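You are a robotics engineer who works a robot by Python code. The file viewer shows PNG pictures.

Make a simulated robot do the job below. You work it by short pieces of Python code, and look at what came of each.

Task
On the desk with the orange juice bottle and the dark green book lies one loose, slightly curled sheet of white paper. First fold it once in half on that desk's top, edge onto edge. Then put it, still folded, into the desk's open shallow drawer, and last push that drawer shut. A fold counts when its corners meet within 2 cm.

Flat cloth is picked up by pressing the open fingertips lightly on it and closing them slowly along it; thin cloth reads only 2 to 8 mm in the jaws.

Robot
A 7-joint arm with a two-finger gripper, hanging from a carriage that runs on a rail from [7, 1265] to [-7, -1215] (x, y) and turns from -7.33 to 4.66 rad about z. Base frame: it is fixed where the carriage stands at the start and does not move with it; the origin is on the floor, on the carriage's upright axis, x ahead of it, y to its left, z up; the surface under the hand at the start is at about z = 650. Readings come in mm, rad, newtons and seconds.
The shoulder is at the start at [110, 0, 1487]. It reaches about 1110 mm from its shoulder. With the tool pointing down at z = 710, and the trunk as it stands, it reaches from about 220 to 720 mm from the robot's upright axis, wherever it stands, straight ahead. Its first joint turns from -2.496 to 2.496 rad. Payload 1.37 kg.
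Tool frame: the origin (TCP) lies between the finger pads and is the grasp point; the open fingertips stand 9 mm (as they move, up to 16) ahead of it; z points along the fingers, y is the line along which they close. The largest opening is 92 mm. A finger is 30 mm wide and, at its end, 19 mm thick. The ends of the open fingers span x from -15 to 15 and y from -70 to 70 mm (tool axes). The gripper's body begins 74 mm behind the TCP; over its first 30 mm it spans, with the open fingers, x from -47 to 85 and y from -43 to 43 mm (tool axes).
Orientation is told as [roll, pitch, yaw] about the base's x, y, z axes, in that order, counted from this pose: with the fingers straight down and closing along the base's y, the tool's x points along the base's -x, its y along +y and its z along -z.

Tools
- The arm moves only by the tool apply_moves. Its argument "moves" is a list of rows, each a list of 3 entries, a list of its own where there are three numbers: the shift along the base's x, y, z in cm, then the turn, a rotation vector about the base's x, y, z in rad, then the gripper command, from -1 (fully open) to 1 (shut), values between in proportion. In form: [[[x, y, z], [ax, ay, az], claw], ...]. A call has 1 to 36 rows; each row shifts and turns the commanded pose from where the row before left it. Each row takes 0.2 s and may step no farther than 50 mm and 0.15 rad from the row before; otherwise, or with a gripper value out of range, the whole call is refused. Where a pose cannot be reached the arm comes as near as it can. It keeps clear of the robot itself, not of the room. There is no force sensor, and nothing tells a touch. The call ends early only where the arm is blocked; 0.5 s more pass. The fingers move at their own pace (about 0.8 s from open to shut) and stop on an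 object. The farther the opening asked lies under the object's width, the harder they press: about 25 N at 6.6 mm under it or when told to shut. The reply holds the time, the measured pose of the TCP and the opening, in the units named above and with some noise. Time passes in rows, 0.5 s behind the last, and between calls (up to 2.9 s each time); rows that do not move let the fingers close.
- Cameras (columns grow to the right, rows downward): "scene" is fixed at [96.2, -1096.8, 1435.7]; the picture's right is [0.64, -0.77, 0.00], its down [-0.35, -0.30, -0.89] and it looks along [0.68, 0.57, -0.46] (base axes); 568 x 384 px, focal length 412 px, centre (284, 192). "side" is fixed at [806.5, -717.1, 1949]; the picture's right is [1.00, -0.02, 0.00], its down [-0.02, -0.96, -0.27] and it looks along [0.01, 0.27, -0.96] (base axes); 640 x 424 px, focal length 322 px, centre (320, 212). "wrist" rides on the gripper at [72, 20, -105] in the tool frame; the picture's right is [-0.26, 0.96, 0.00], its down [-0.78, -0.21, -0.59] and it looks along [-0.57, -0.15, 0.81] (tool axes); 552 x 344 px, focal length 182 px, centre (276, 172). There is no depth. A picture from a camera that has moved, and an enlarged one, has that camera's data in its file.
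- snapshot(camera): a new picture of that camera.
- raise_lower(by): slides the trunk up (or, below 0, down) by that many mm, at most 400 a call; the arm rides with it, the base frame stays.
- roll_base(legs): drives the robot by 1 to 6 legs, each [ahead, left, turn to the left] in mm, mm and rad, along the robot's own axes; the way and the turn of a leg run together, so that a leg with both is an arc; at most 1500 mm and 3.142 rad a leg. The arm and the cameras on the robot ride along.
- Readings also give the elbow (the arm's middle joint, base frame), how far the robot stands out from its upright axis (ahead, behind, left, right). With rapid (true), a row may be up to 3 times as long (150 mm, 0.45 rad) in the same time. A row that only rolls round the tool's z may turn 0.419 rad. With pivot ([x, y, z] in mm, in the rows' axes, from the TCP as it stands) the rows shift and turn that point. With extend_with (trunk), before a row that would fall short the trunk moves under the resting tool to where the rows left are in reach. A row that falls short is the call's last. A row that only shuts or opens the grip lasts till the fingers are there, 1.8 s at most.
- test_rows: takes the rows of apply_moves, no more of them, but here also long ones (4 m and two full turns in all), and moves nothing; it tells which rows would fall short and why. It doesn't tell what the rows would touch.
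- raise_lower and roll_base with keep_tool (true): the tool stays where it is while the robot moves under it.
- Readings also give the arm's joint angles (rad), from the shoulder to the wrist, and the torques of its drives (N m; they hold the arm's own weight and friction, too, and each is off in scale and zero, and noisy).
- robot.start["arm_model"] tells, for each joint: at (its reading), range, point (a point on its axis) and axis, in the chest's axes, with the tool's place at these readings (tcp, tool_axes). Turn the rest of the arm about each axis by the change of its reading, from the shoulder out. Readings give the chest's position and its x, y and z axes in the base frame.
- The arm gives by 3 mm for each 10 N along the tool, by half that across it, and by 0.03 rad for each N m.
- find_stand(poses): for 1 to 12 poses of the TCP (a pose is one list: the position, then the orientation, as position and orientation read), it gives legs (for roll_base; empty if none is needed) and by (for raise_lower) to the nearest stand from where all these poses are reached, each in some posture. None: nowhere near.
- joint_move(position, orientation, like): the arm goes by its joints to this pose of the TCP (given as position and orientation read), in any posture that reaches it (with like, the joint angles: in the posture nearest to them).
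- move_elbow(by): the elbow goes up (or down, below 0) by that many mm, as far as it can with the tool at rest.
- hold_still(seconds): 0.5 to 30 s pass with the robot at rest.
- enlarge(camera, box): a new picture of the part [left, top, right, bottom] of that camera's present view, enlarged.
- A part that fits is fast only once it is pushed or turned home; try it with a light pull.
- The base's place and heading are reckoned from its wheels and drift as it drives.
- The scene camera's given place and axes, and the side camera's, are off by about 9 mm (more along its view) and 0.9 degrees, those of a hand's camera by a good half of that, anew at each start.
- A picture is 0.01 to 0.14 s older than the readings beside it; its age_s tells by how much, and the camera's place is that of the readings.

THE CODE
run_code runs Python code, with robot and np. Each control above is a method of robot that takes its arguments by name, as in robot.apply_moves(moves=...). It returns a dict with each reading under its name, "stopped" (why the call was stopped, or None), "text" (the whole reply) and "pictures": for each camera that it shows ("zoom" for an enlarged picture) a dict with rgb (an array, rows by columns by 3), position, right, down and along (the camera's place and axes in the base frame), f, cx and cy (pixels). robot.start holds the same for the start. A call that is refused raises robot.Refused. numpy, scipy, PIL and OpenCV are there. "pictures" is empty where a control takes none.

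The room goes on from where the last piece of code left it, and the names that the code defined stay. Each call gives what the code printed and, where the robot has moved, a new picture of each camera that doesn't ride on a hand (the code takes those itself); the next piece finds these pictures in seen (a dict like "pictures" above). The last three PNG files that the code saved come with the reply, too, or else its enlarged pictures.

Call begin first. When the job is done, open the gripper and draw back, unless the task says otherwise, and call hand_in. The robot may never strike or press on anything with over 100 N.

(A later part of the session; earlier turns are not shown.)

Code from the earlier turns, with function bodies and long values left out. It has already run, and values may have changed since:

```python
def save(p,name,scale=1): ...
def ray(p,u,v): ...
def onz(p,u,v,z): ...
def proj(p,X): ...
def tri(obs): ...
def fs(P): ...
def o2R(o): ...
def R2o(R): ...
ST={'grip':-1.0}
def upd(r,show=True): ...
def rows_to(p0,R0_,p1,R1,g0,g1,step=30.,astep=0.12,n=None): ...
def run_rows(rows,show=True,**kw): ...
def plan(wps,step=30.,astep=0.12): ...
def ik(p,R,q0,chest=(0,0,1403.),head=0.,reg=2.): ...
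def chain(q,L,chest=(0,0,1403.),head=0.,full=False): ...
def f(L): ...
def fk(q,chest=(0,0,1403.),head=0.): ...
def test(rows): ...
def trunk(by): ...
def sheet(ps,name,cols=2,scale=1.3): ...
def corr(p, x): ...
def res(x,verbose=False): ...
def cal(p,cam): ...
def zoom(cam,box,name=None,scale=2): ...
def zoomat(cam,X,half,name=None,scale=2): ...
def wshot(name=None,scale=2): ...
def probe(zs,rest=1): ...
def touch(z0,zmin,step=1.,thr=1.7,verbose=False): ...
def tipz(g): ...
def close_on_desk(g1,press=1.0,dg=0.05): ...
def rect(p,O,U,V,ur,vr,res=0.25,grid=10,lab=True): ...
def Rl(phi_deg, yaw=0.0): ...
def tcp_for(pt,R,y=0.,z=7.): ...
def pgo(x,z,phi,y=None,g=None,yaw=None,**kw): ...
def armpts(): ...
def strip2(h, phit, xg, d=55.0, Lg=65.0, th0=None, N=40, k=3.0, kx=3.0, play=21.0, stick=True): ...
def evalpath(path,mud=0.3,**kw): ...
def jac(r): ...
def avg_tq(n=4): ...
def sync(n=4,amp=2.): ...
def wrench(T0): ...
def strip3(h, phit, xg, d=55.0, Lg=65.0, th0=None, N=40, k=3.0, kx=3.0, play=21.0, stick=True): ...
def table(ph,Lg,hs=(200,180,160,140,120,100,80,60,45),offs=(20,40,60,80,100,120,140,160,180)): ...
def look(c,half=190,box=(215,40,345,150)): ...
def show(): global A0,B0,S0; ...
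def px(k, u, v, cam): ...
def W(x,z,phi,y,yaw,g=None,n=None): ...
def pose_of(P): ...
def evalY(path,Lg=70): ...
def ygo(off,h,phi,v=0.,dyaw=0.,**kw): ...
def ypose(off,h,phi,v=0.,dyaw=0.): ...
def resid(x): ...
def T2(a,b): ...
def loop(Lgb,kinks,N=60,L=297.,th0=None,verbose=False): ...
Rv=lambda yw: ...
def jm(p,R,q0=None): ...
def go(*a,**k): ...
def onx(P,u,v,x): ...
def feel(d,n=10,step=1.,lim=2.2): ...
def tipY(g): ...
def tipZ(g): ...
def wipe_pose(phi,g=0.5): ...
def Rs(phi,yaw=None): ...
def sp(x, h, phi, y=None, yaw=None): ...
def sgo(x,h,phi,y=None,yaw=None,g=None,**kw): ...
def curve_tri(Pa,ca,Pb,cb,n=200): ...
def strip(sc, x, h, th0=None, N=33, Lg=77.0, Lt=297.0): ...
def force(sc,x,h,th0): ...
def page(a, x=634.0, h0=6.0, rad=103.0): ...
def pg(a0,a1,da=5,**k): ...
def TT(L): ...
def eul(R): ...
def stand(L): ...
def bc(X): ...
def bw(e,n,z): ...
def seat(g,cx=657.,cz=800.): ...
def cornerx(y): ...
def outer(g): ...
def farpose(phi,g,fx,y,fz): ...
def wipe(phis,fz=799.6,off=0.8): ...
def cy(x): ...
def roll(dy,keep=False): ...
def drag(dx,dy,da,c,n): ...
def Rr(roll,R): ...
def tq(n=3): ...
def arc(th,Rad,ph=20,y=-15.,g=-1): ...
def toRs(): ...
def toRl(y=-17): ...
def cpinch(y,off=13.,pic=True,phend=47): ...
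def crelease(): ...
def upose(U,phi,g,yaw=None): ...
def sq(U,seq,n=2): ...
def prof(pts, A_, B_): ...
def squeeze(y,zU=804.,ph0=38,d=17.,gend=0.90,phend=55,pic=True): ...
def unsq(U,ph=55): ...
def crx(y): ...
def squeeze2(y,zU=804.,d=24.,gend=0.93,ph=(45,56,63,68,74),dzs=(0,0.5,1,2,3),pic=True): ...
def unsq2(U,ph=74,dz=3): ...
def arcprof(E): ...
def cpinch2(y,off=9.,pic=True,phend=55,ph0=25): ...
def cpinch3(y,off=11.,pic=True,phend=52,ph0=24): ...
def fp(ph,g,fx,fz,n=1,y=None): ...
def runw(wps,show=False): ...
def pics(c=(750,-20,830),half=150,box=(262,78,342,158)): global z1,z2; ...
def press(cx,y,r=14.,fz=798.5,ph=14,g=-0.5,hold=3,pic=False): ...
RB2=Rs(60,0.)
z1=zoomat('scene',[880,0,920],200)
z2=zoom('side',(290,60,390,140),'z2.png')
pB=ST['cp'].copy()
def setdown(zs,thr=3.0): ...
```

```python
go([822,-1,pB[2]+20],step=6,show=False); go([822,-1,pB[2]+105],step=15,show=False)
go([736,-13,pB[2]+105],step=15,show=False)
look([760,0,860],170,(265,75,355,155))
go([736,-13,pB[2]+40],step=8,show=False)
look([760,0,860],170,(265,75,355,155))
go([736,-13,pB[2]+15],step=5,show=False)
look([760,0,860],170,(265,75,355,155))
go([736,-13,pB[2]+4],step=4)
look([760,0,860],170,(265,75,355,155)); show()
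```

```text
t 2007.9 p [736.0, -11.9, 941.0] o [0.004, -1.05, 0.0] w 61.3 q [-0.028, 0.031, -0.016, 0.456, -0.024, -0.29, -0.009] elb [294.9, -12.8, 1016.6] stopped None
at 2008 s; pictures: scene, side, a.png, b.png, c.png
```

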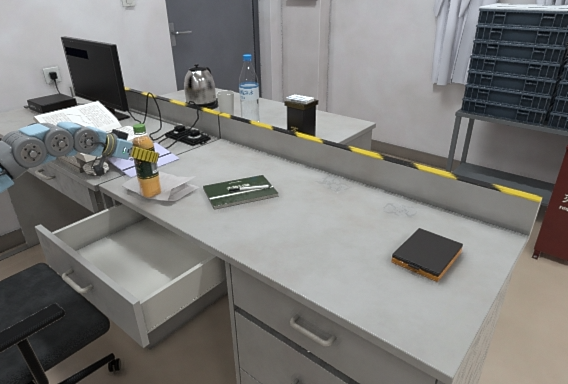

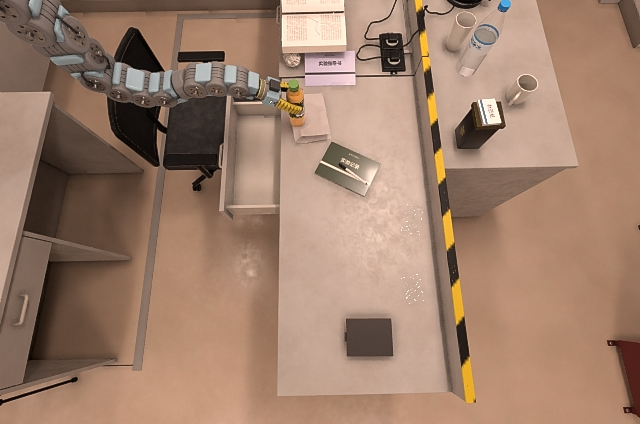

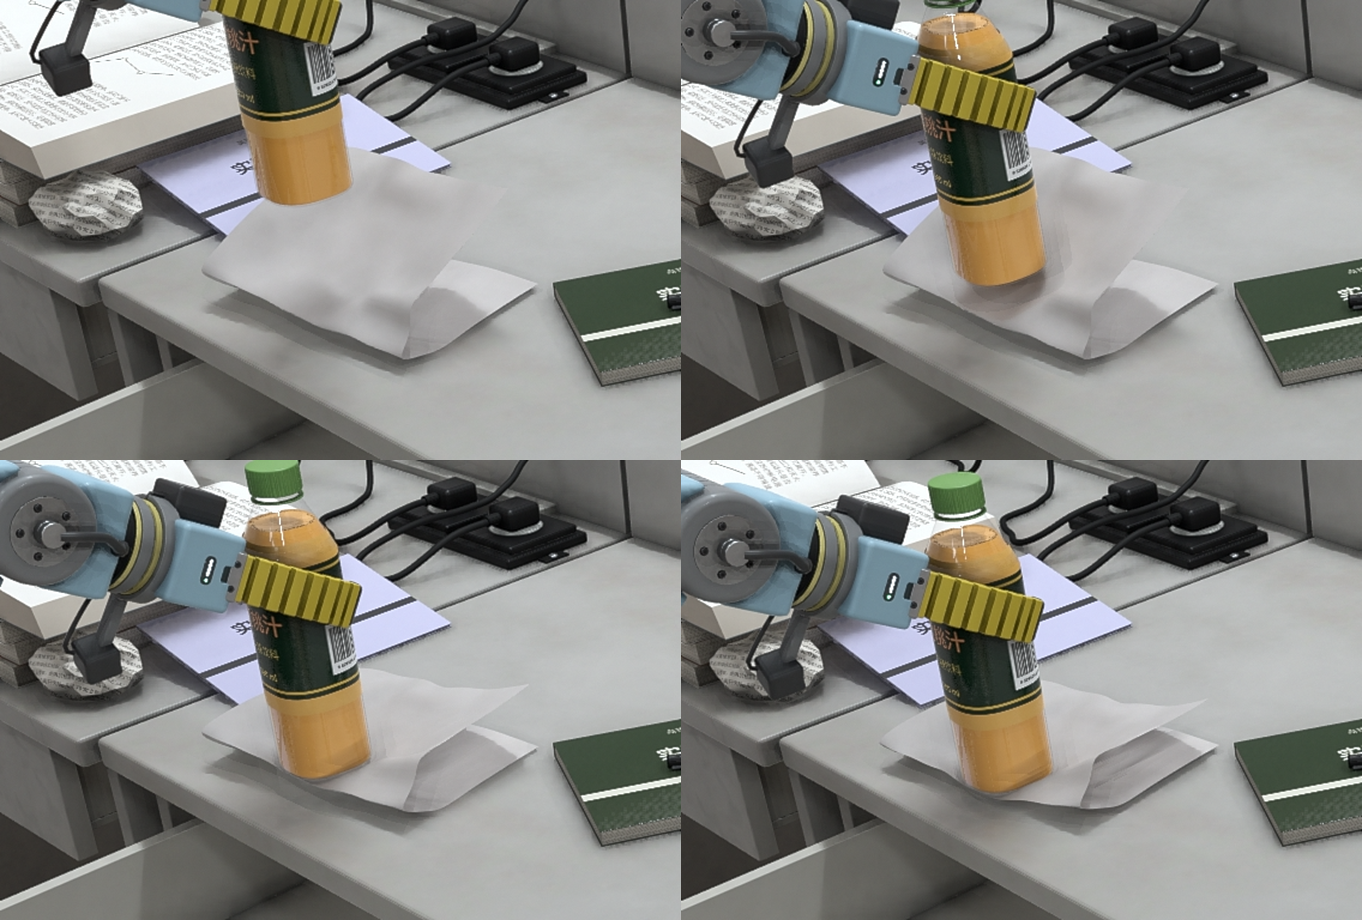

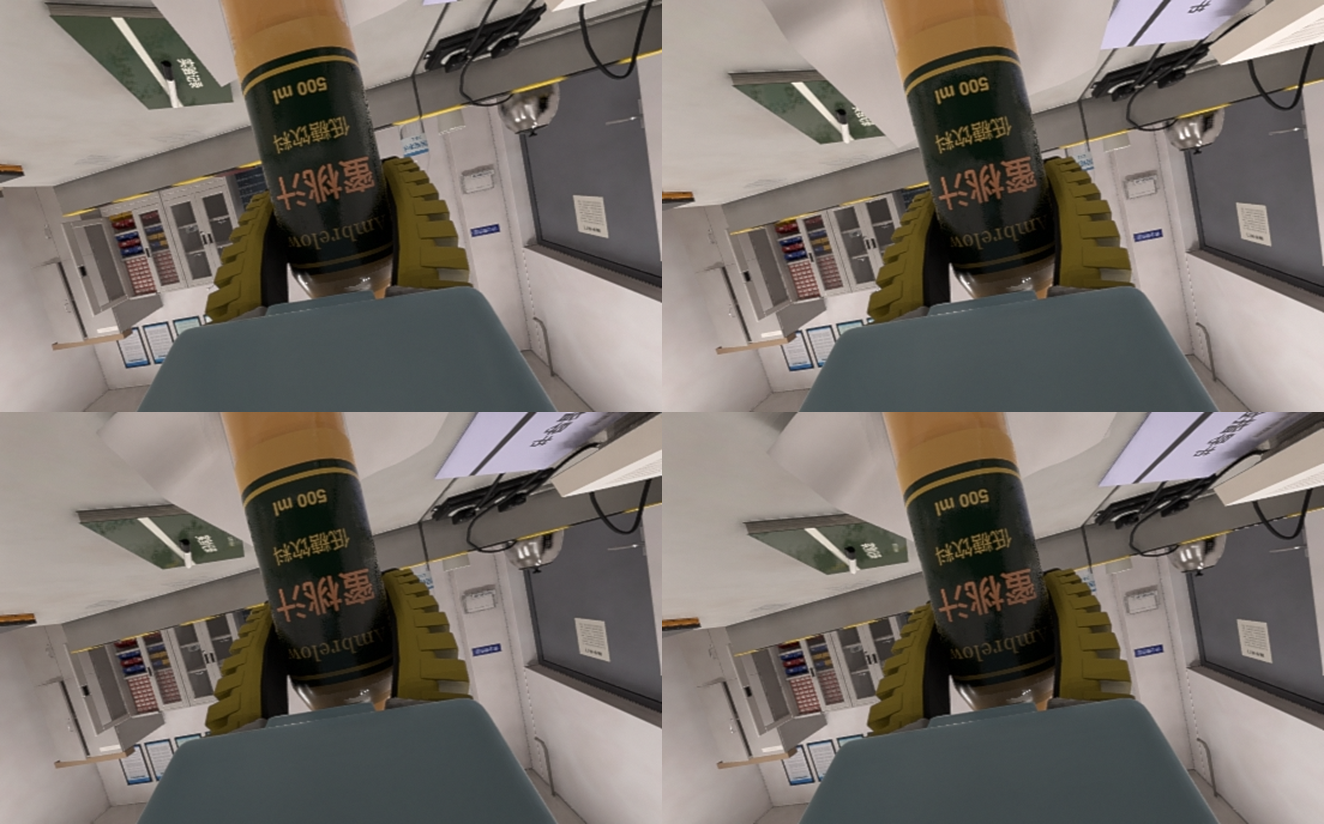

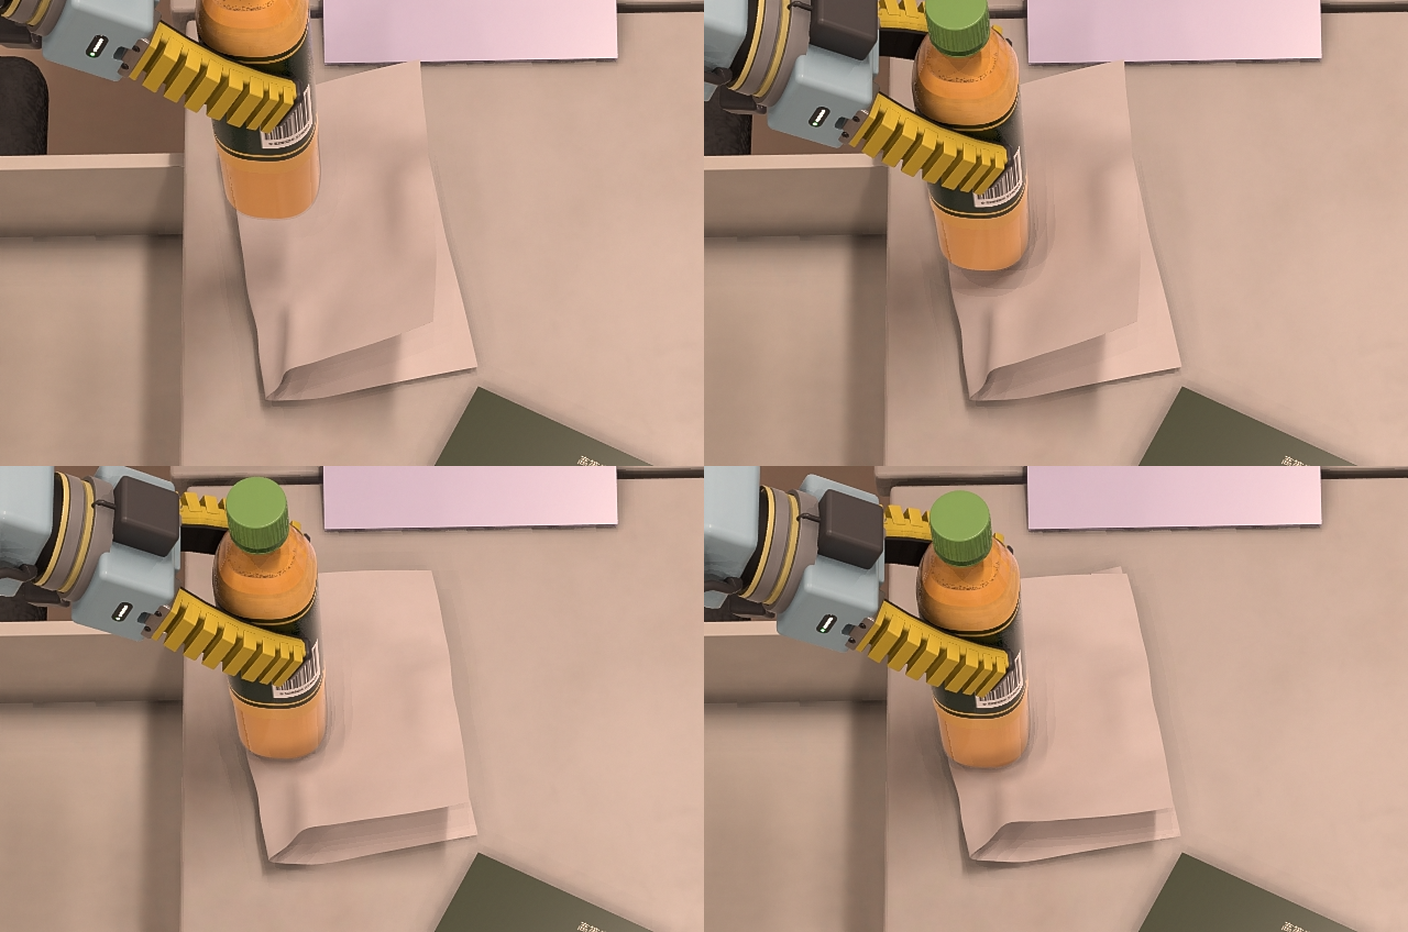

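```python
setdown(pB[2]+np.array([2,0.5,-1,-2,-3,-4,-5]),3.5)
robot.hold_still(seconds=1.5)
zP=ST['cp'][2]
look([760,0,860],170,(265,75,355,155))
ref=np.array(ST['r']['joint torques'])
tv=np.array([0.14,-0.99,0]); nv=np.array([0.99,0.14,0])
go(ST['cp']+[0,0,1.2],n=1,show=False)
go(ST['cp']+tv*35-nv*6,n=10); print((np.array(ST['r']['joint torques'])-ref).round(2))
look([760,0,860],170,(265,75,355,155)); show()
```

```text
939.0 [737.  -11.  940.1] [ 0.48 -0.66 -0.05 -0.28  0.08 -0.27 -0.04]
937.5 [737.1 -12.3 937.8] [-0.17 -0.84 -0.12 -0.01 -0.02 -0.17  0.04]
936.0 [738.2 -12.  936.3] [-0.06 -2.44  0.13 -2.23  0.09 -0.71  0.02]
935.0 [738.2 -12.1 935.9] [ 0.18 -5.75  0.01 -5.88  0.12 -1.65 -0.03]
934.0 [737.1 -12.2 935.2] [ 0.48 -7.65  0.14 -8.03  0.1  -2.94 -0.05]
933.0 [738.  -12.4 935.1] [  0.14  -9.88  -0.07 -10.01   0.07  -3.5   -0.03]
932.0 [738.1 -12.4 935. ] [  0.16 -14.84   0.1  -15.9    0.08  -5.17  -0.02]
t 2019.4 p [736.5, -45.9, 935.7] o [0.014, -1.048, -0.01] w 61.8 q [0.023, 0.031, 0.03, 0.449, 0.106, -0.281, -0.042] elb [295.6, -42.9, 1012.7] stopped None
[ 1.35  5.05  1.72  4.98 -0.36  1.06 -0.14]
at 2019 s; pictures: scene, side, a.png, b.png, c.png
```

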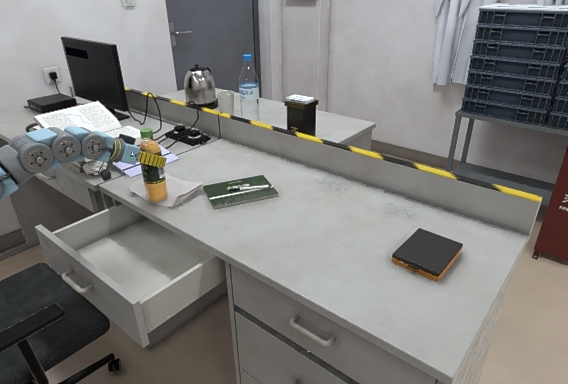

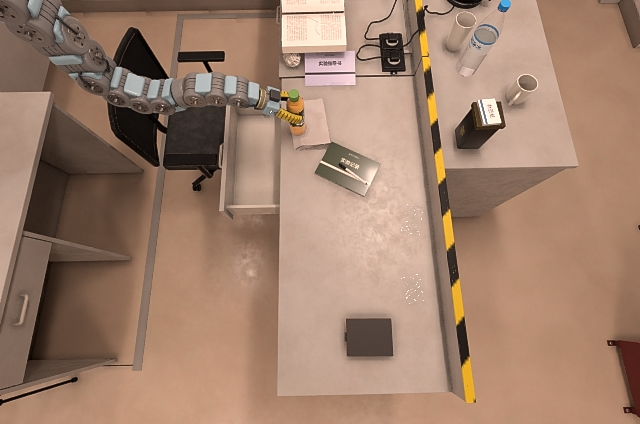

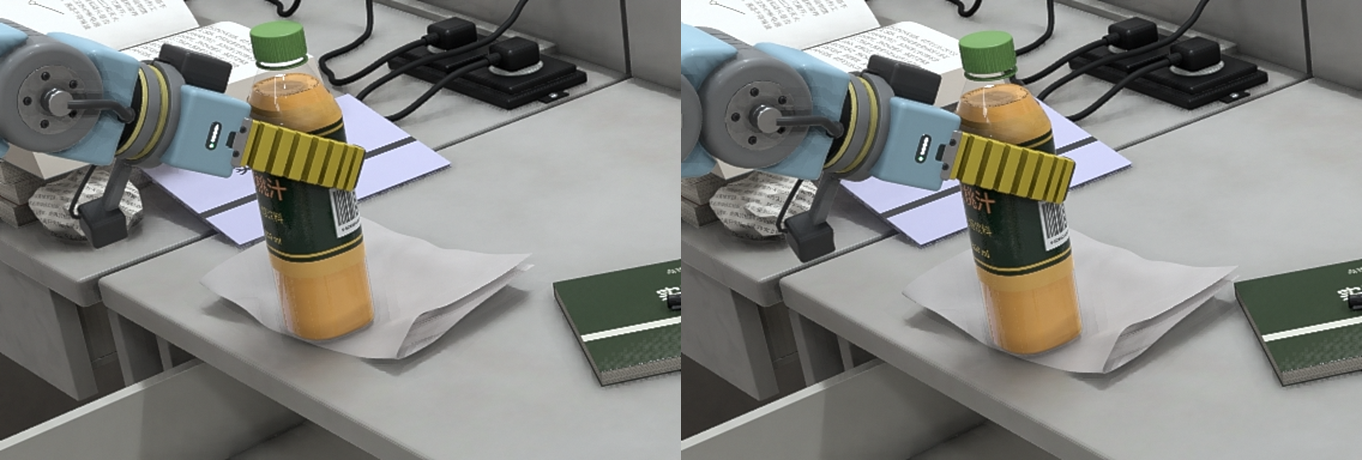

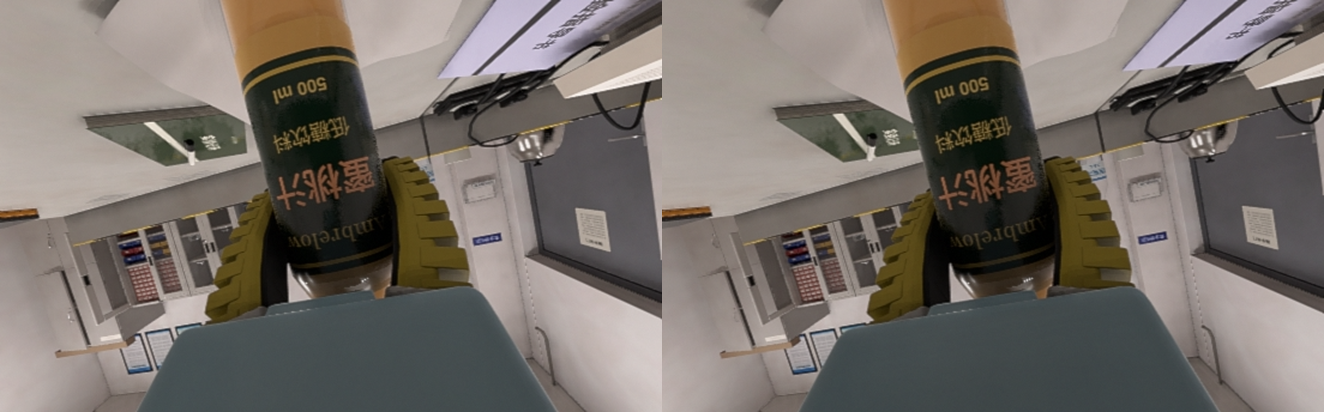

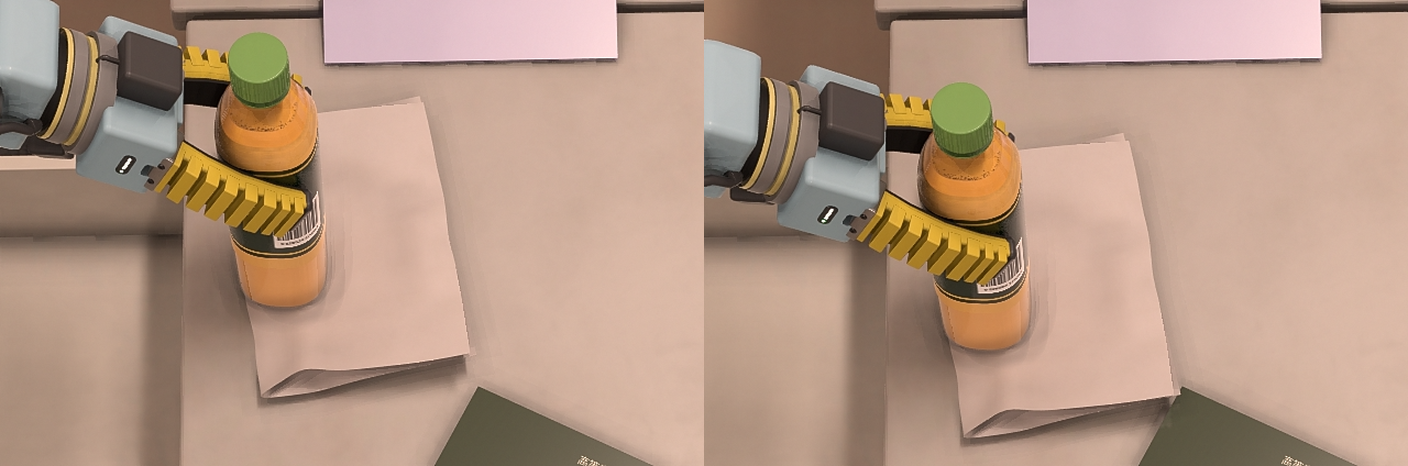

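```python
t0=np.array(ST['r']['joint torques'])
drag(-10,38,-0.13,[731,-46],12)
look([760,0,860],170,(265,75,355,155))
go(ST['cp']+[0,0,12],step=4,show=False); go(ST['cp']+[0,0,50],step=12,show=False)
go(ST['cp']+[-25,0,45],RB2,step=15,show=False)
look([760,0,860],170,(265,75,355,155)); show()
pics((760,-20,840),130,(268,80,338,155))
```

```text
t 2022.2 p [725.7, -10.6, 934.5] o [-0.006, -1.047, -0.124] w 61.6 q [-0.045, 0.024, -0.105, 0.454, -0.333, -0.281, 0.122] elb [286.7, 30.6, 1013.9] stopped None
[-1.8  -0.49 -3.23  0.63  0.36  0.54  0.28]
at 2026 s; pictures: scene, side, c.png, z1.png, z2.png
```

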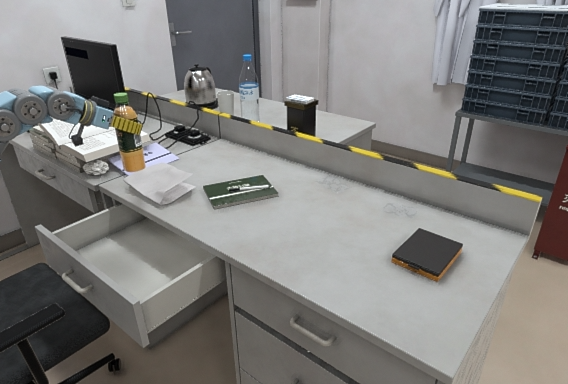

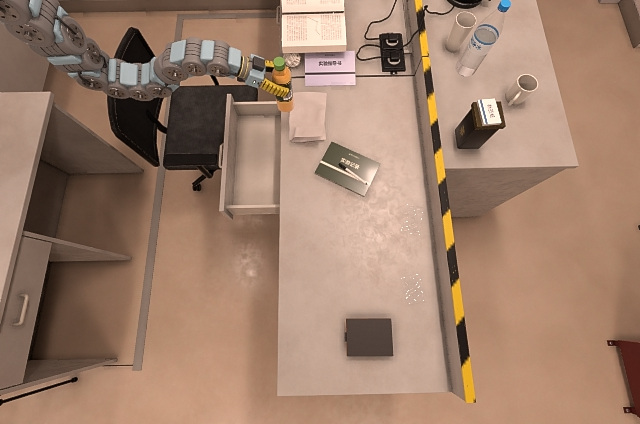

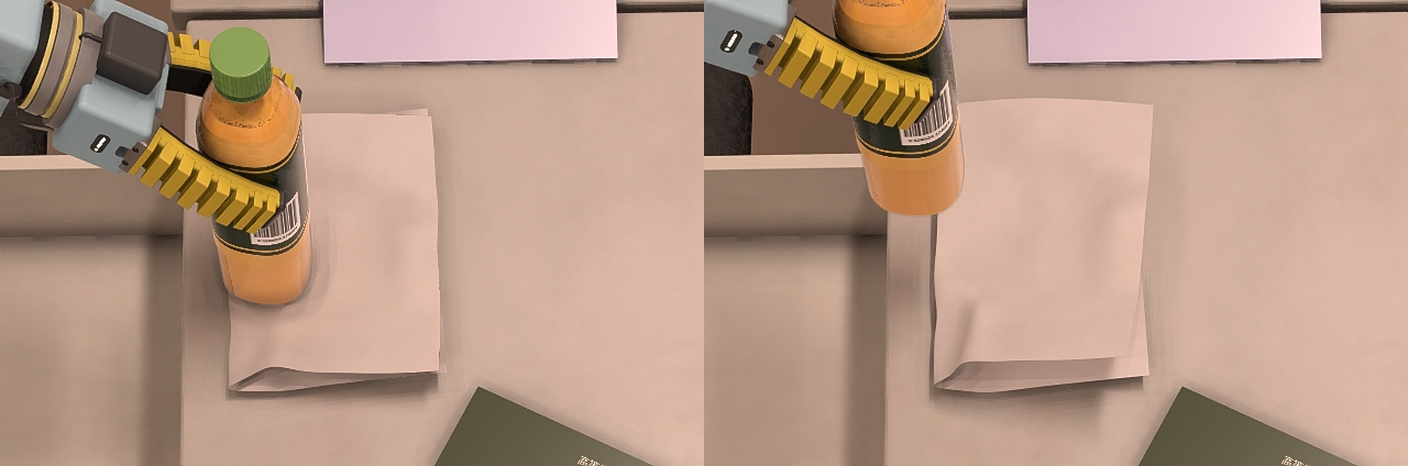

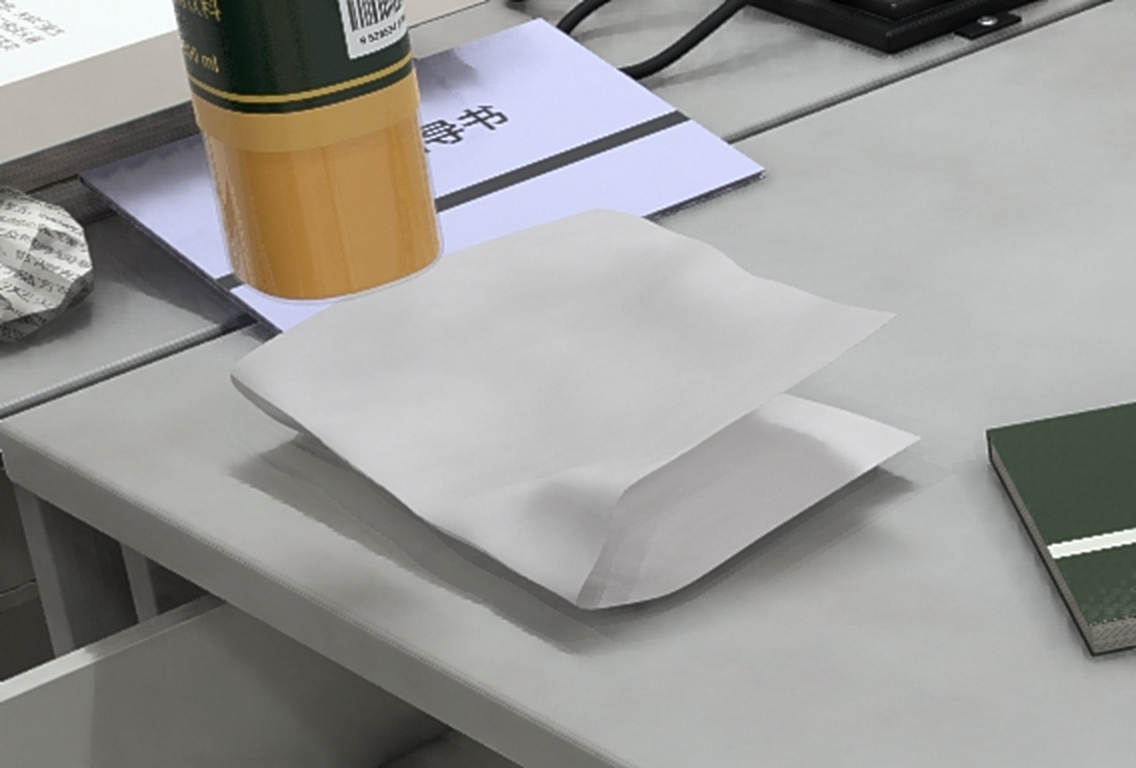

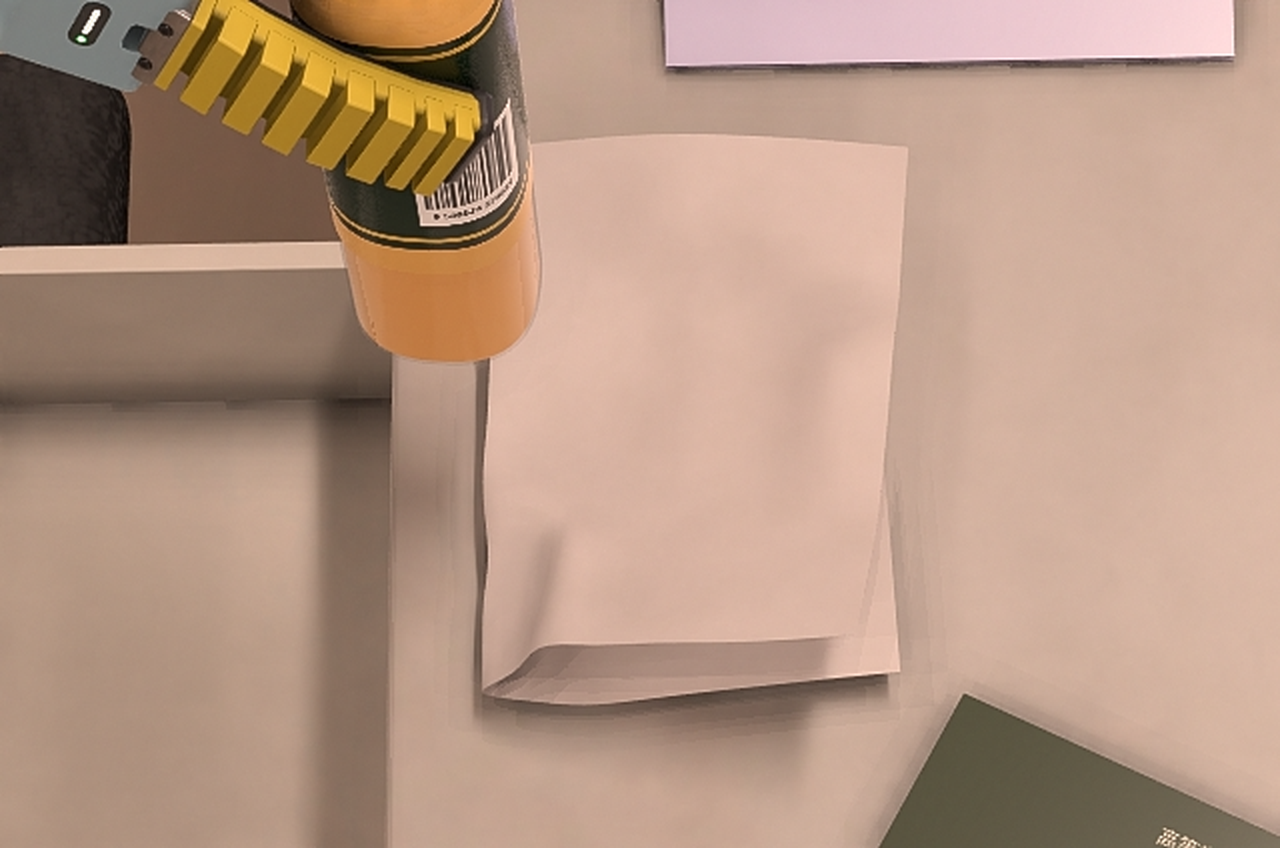

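```python
P=TT([((578,603),(484,691)),((896,315),(856,636)),((920,438),(900,671)),((603,209),(908,147))])
def bpress(x,y,hold=4.,thr=4.0,pic=False,R=None):
    R=RB2 if R is None else R
    go([x,y,pB[2]+70],R,step=20,show=False)
    go([x,y,pB[2]+20],step=10,show=False); go([x,y,pB[2]+4],step=4,show=False)
    ref=np.array(ST['r']['joint torques'])
    for dz in (0,-2,-3.2,-4.4,-5.6,-6.8):
        go([x,y,pB[2]+dz],n=1,show=False); t=np.array(ST['r']['joint torques'])-ref
        if t[5]<-thr: break
    print(x,y,dz,ST['p'].round(1),t.round(2))
    robot.hold_still(seconds=hold)
    if pic: look([760,0,850],150,(265,75,355,155))
    go([x,y,pB[2]+10],step=4,show=False); go([x,y,pB[2]+70],step=15,show=False)
bpress(724,32,pic=True)
look([760,0,850],150,(265,75,355,155))
bpress(722,-52,pic=True)
look([760,0,850],150,(265,75,355,155)); show()
```

```text
[[ 695.6 -108.   814.5    0.2]
 [ 823.3 -121.   871.4    1.4]
 [ 839.5 -103.4  813.7    0.4]
 [ 848.3   81.6  846.9    2.2]]
724 32 -5.6 [724.3  33.2 934.1] [  0.13 -17.8    0.38 -18.88   0.02  -6.5    0.05]
722 -52 -4.4 [723.6 -50.6 935.7] [  0.58 -13.82   0.81 -15.13  -0.05  -5.58  -0.09]
at 2057 s; pictures: scene, side, a.png, b.png, c.png
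```

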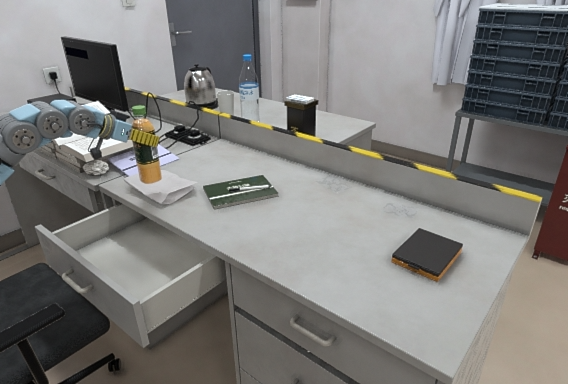

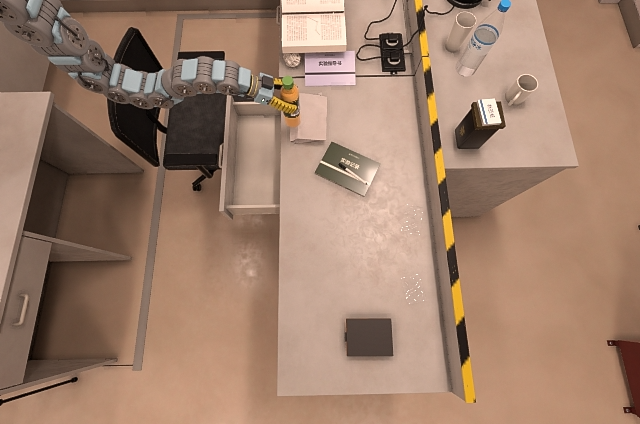

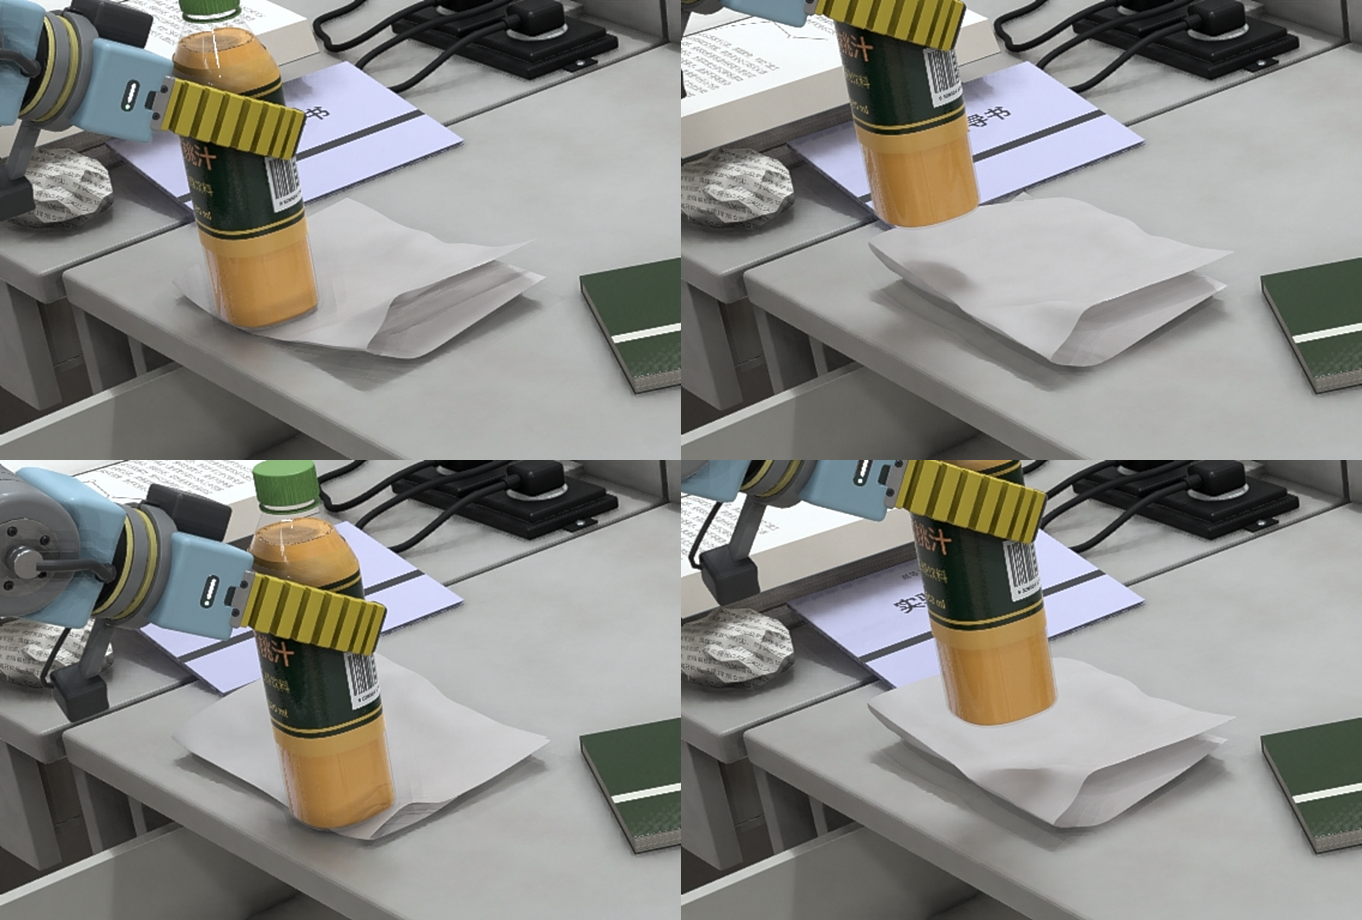

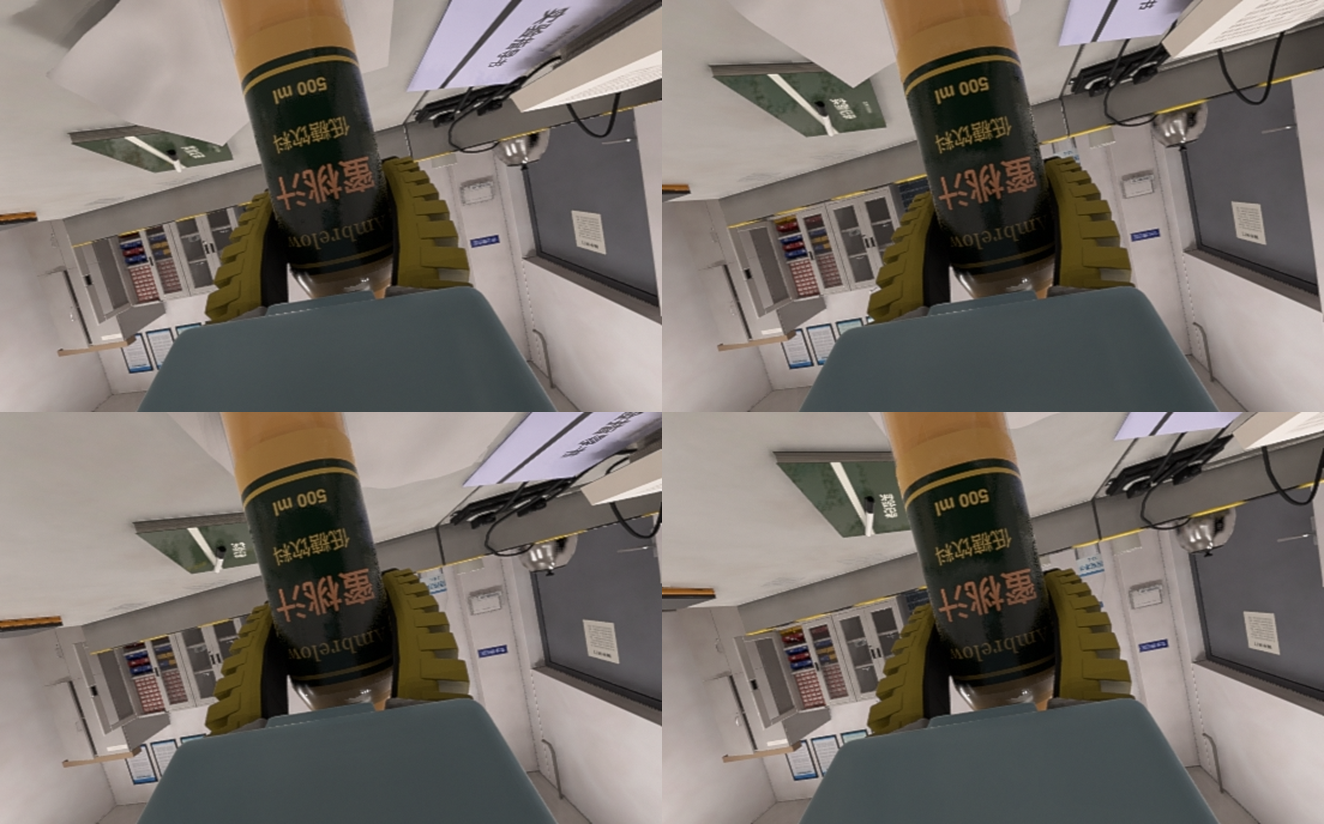

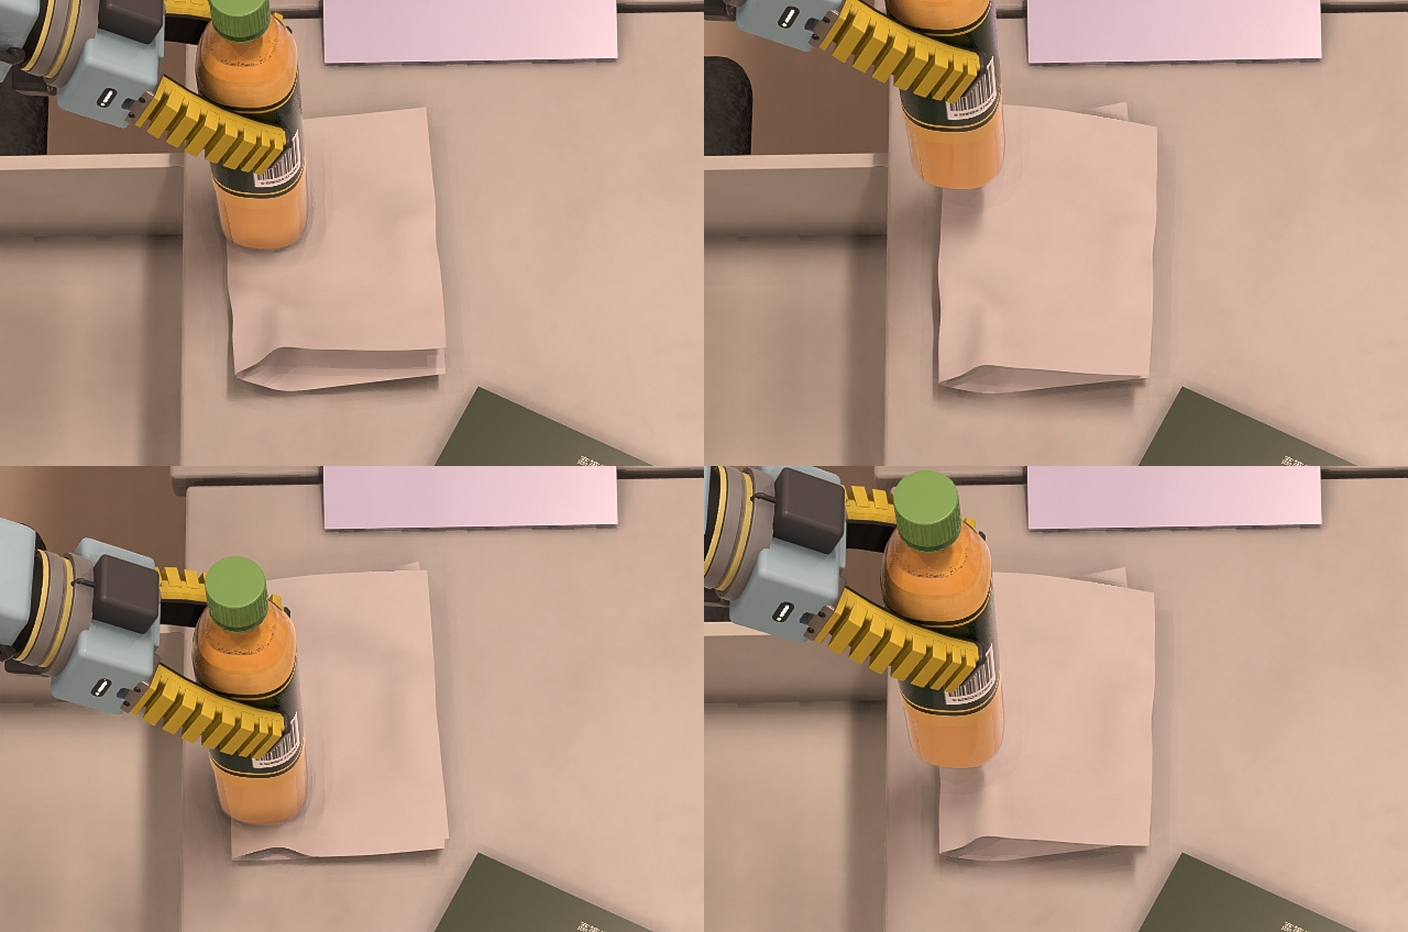

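```python
bpress(724,76,pic=True,thr=3.6)
look([760,0,850],150,(265,75,355,155))
bpress(722,-88,pic=True,thr=3.6)
go([660,-88,pB[2]+100],show=False)
look([760,0,850],150,(265,75,355,155)); show()
pics((770,-10,820),120,(272,85,337,150))
```

```text
724 76 -4.4 [724.9  77.7 936.1] [  0.43 -12.58   0.18 -13.98   0.21  -4.6    0.  ]
722 -88 -4.4 [723.9 -86.  935.6] [  0.19 -13.32   0.68 -14.92  -0.27  -4.9    0.  ]
at 2089 s; pictures: scene, side, c.png, z1.png, z2.png
```

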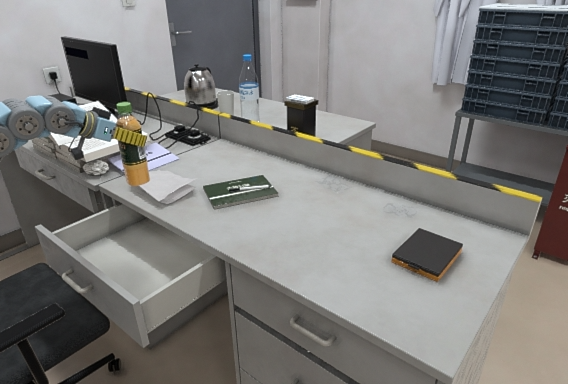

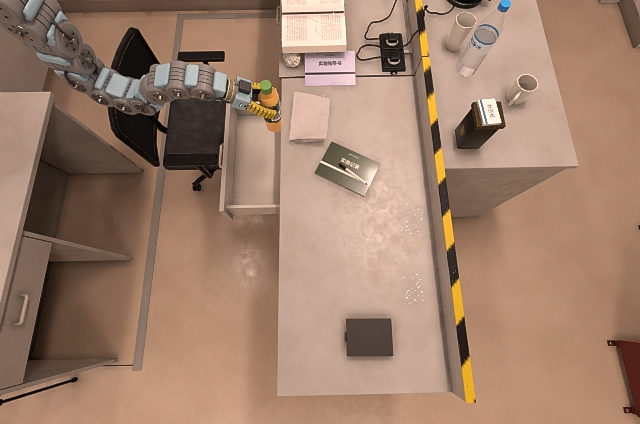

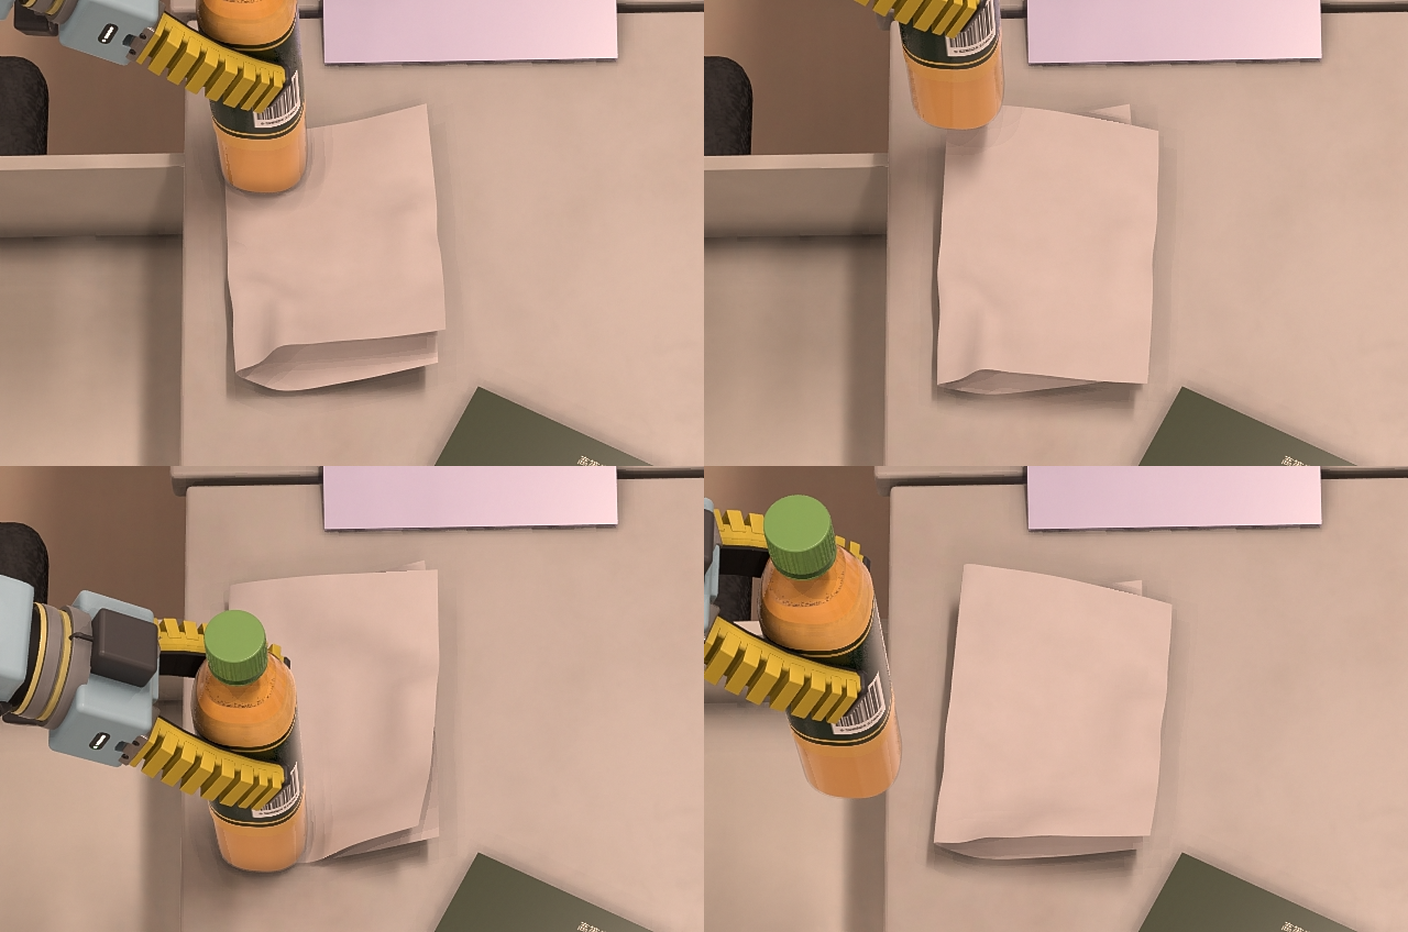

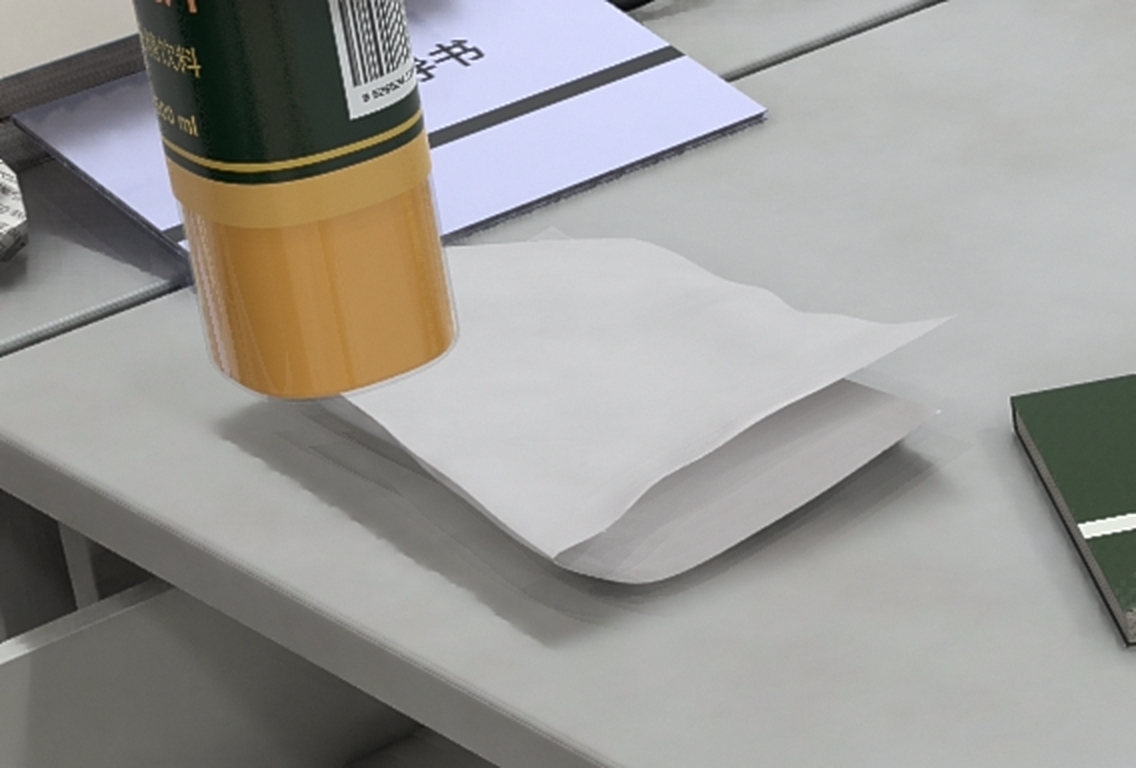

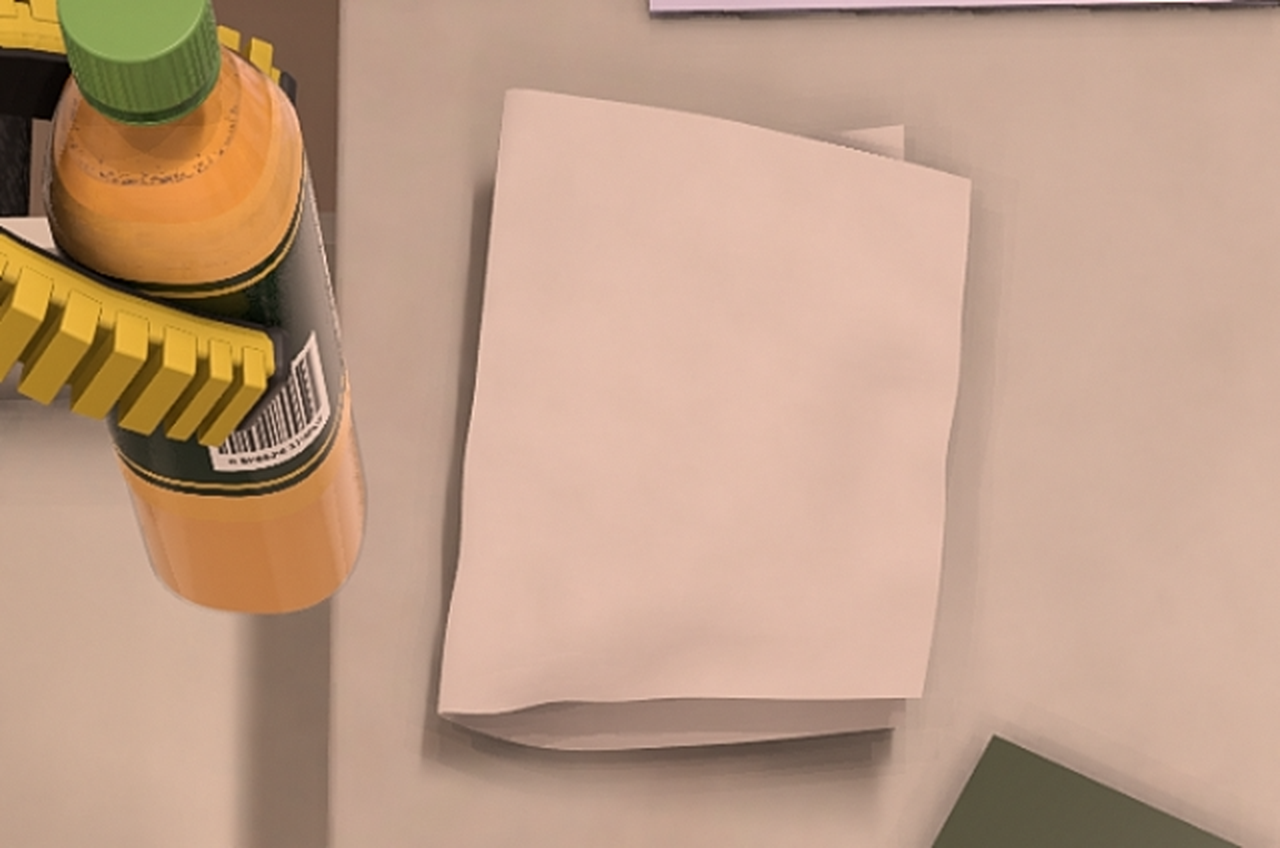

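```python
P=TT([((957,316),(922,697)),((939,411),(893,728)),((640,239),(971,180)),((553,228),(904,126)),((553,558),(439,713))])
print(np.linalg.norm(P[0]-P[1]),np.linalg.norm(P[2]-P[3]))
print(onz(z2,507/2,90/2,845).round(1))
```

```text
[[ 839.  -119.1  849.7    0.4]
 [ 831.6 -112.9  818.3    1.4]
 [ 861.7   79.9  810.9    2. ]
 [ 840.5   96.   817.9    0. ]
 [ 695.9 -106.3  823.4    0.2]]
32.85057077129719 27.525442775730273
[718.7  92.5 845. ]
at 2089 s; pictures: none, as the robot has not moved
```

```python
E=curve_tri(z1,[(553,558),(580,543),(607,527),(630,505),(655,483),(700,459),(760,420),(840,382),(900,348),(957,316)],z2,[(439,713),(490,712),(545,703),(610,701),(680,698),(750,697),(830,697),(922,697)])
arcprof(E[1:]); print(E[:,3].round(1))
E=curve_tri(z1,[(553,560),(580,573),(620,582),(650,582),(690,568),(760,527),(850,470),(939,411)],z2,[(439,715),(490,735),(545,747),(610,750),(680,747),(750,741),(830,733),(893,728)])
arcprof(E); print(E[:,3].round(1))
E=curve_tri(z1,[(957,316),(900,323),(860,320),(800,311),(775,295),(750,285),(720,277),(680,255),(640,239)],z2,[(922,697),(932,640),(941,570),(945,510),(946,460),(955,410),(960,360),(965,270),(971,180)])
print(E.round(1))
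```

```text
[ 711.4 -108.1  826.3] 0.0 
[ 728.2 -109.1  832.8] 18.0 21
[ 747.5 -110.5  835.9] 37.6 9
[ 768.3 -112.8  841. ] 59.2 14
[ 789.  -113.9  842.2] 79.9 3
[ 812.4 -116.2  845.4] 103.7 8
[ 839.  -119.1  849.7] 130.8 9
[0.2 0.  0.  0.2 0.2 0.2 0.  0.4]
[ 695.9 -106.7  822.6] 0.0 
[ 710.  -107.3  810.9] 18.3 -40
[ 726.1 -107.5  802.8] 36.4 -27
[ 745.6 -108.9  802.8] 55.9 0
[ 766.9 -110.   805.8] 77.4 8
[ 788.1 -110.3  808.9] 98.9 8
[ 812.3 -110.2  812.5] 123.3 8
[ 831.1 -110.8  815.9] 142.5 10
[0.2 0.2 0.  0.2 0.2 0.2 0.2 0.2]
[[ 839.  -119.1  849.7    0.4]
 [ 842.9  -95.1  839.5    0. ]
 [ 846.7  -66.1  829.2    0. ]
 [ 848.9  -42.3  823.     0.2]
 [ 849.9  -22.7  818.9    0.2]
 [ 853.2   -5.2  818.1    0.2]
 [ 855.4   13.7  815.8    0.2]
 [ 858.    46.7  813.9    0. ]
 [ 861.7   79.9  810.9    2. ]]
at 2089 s; pictures: none, as the robot has not moved
```

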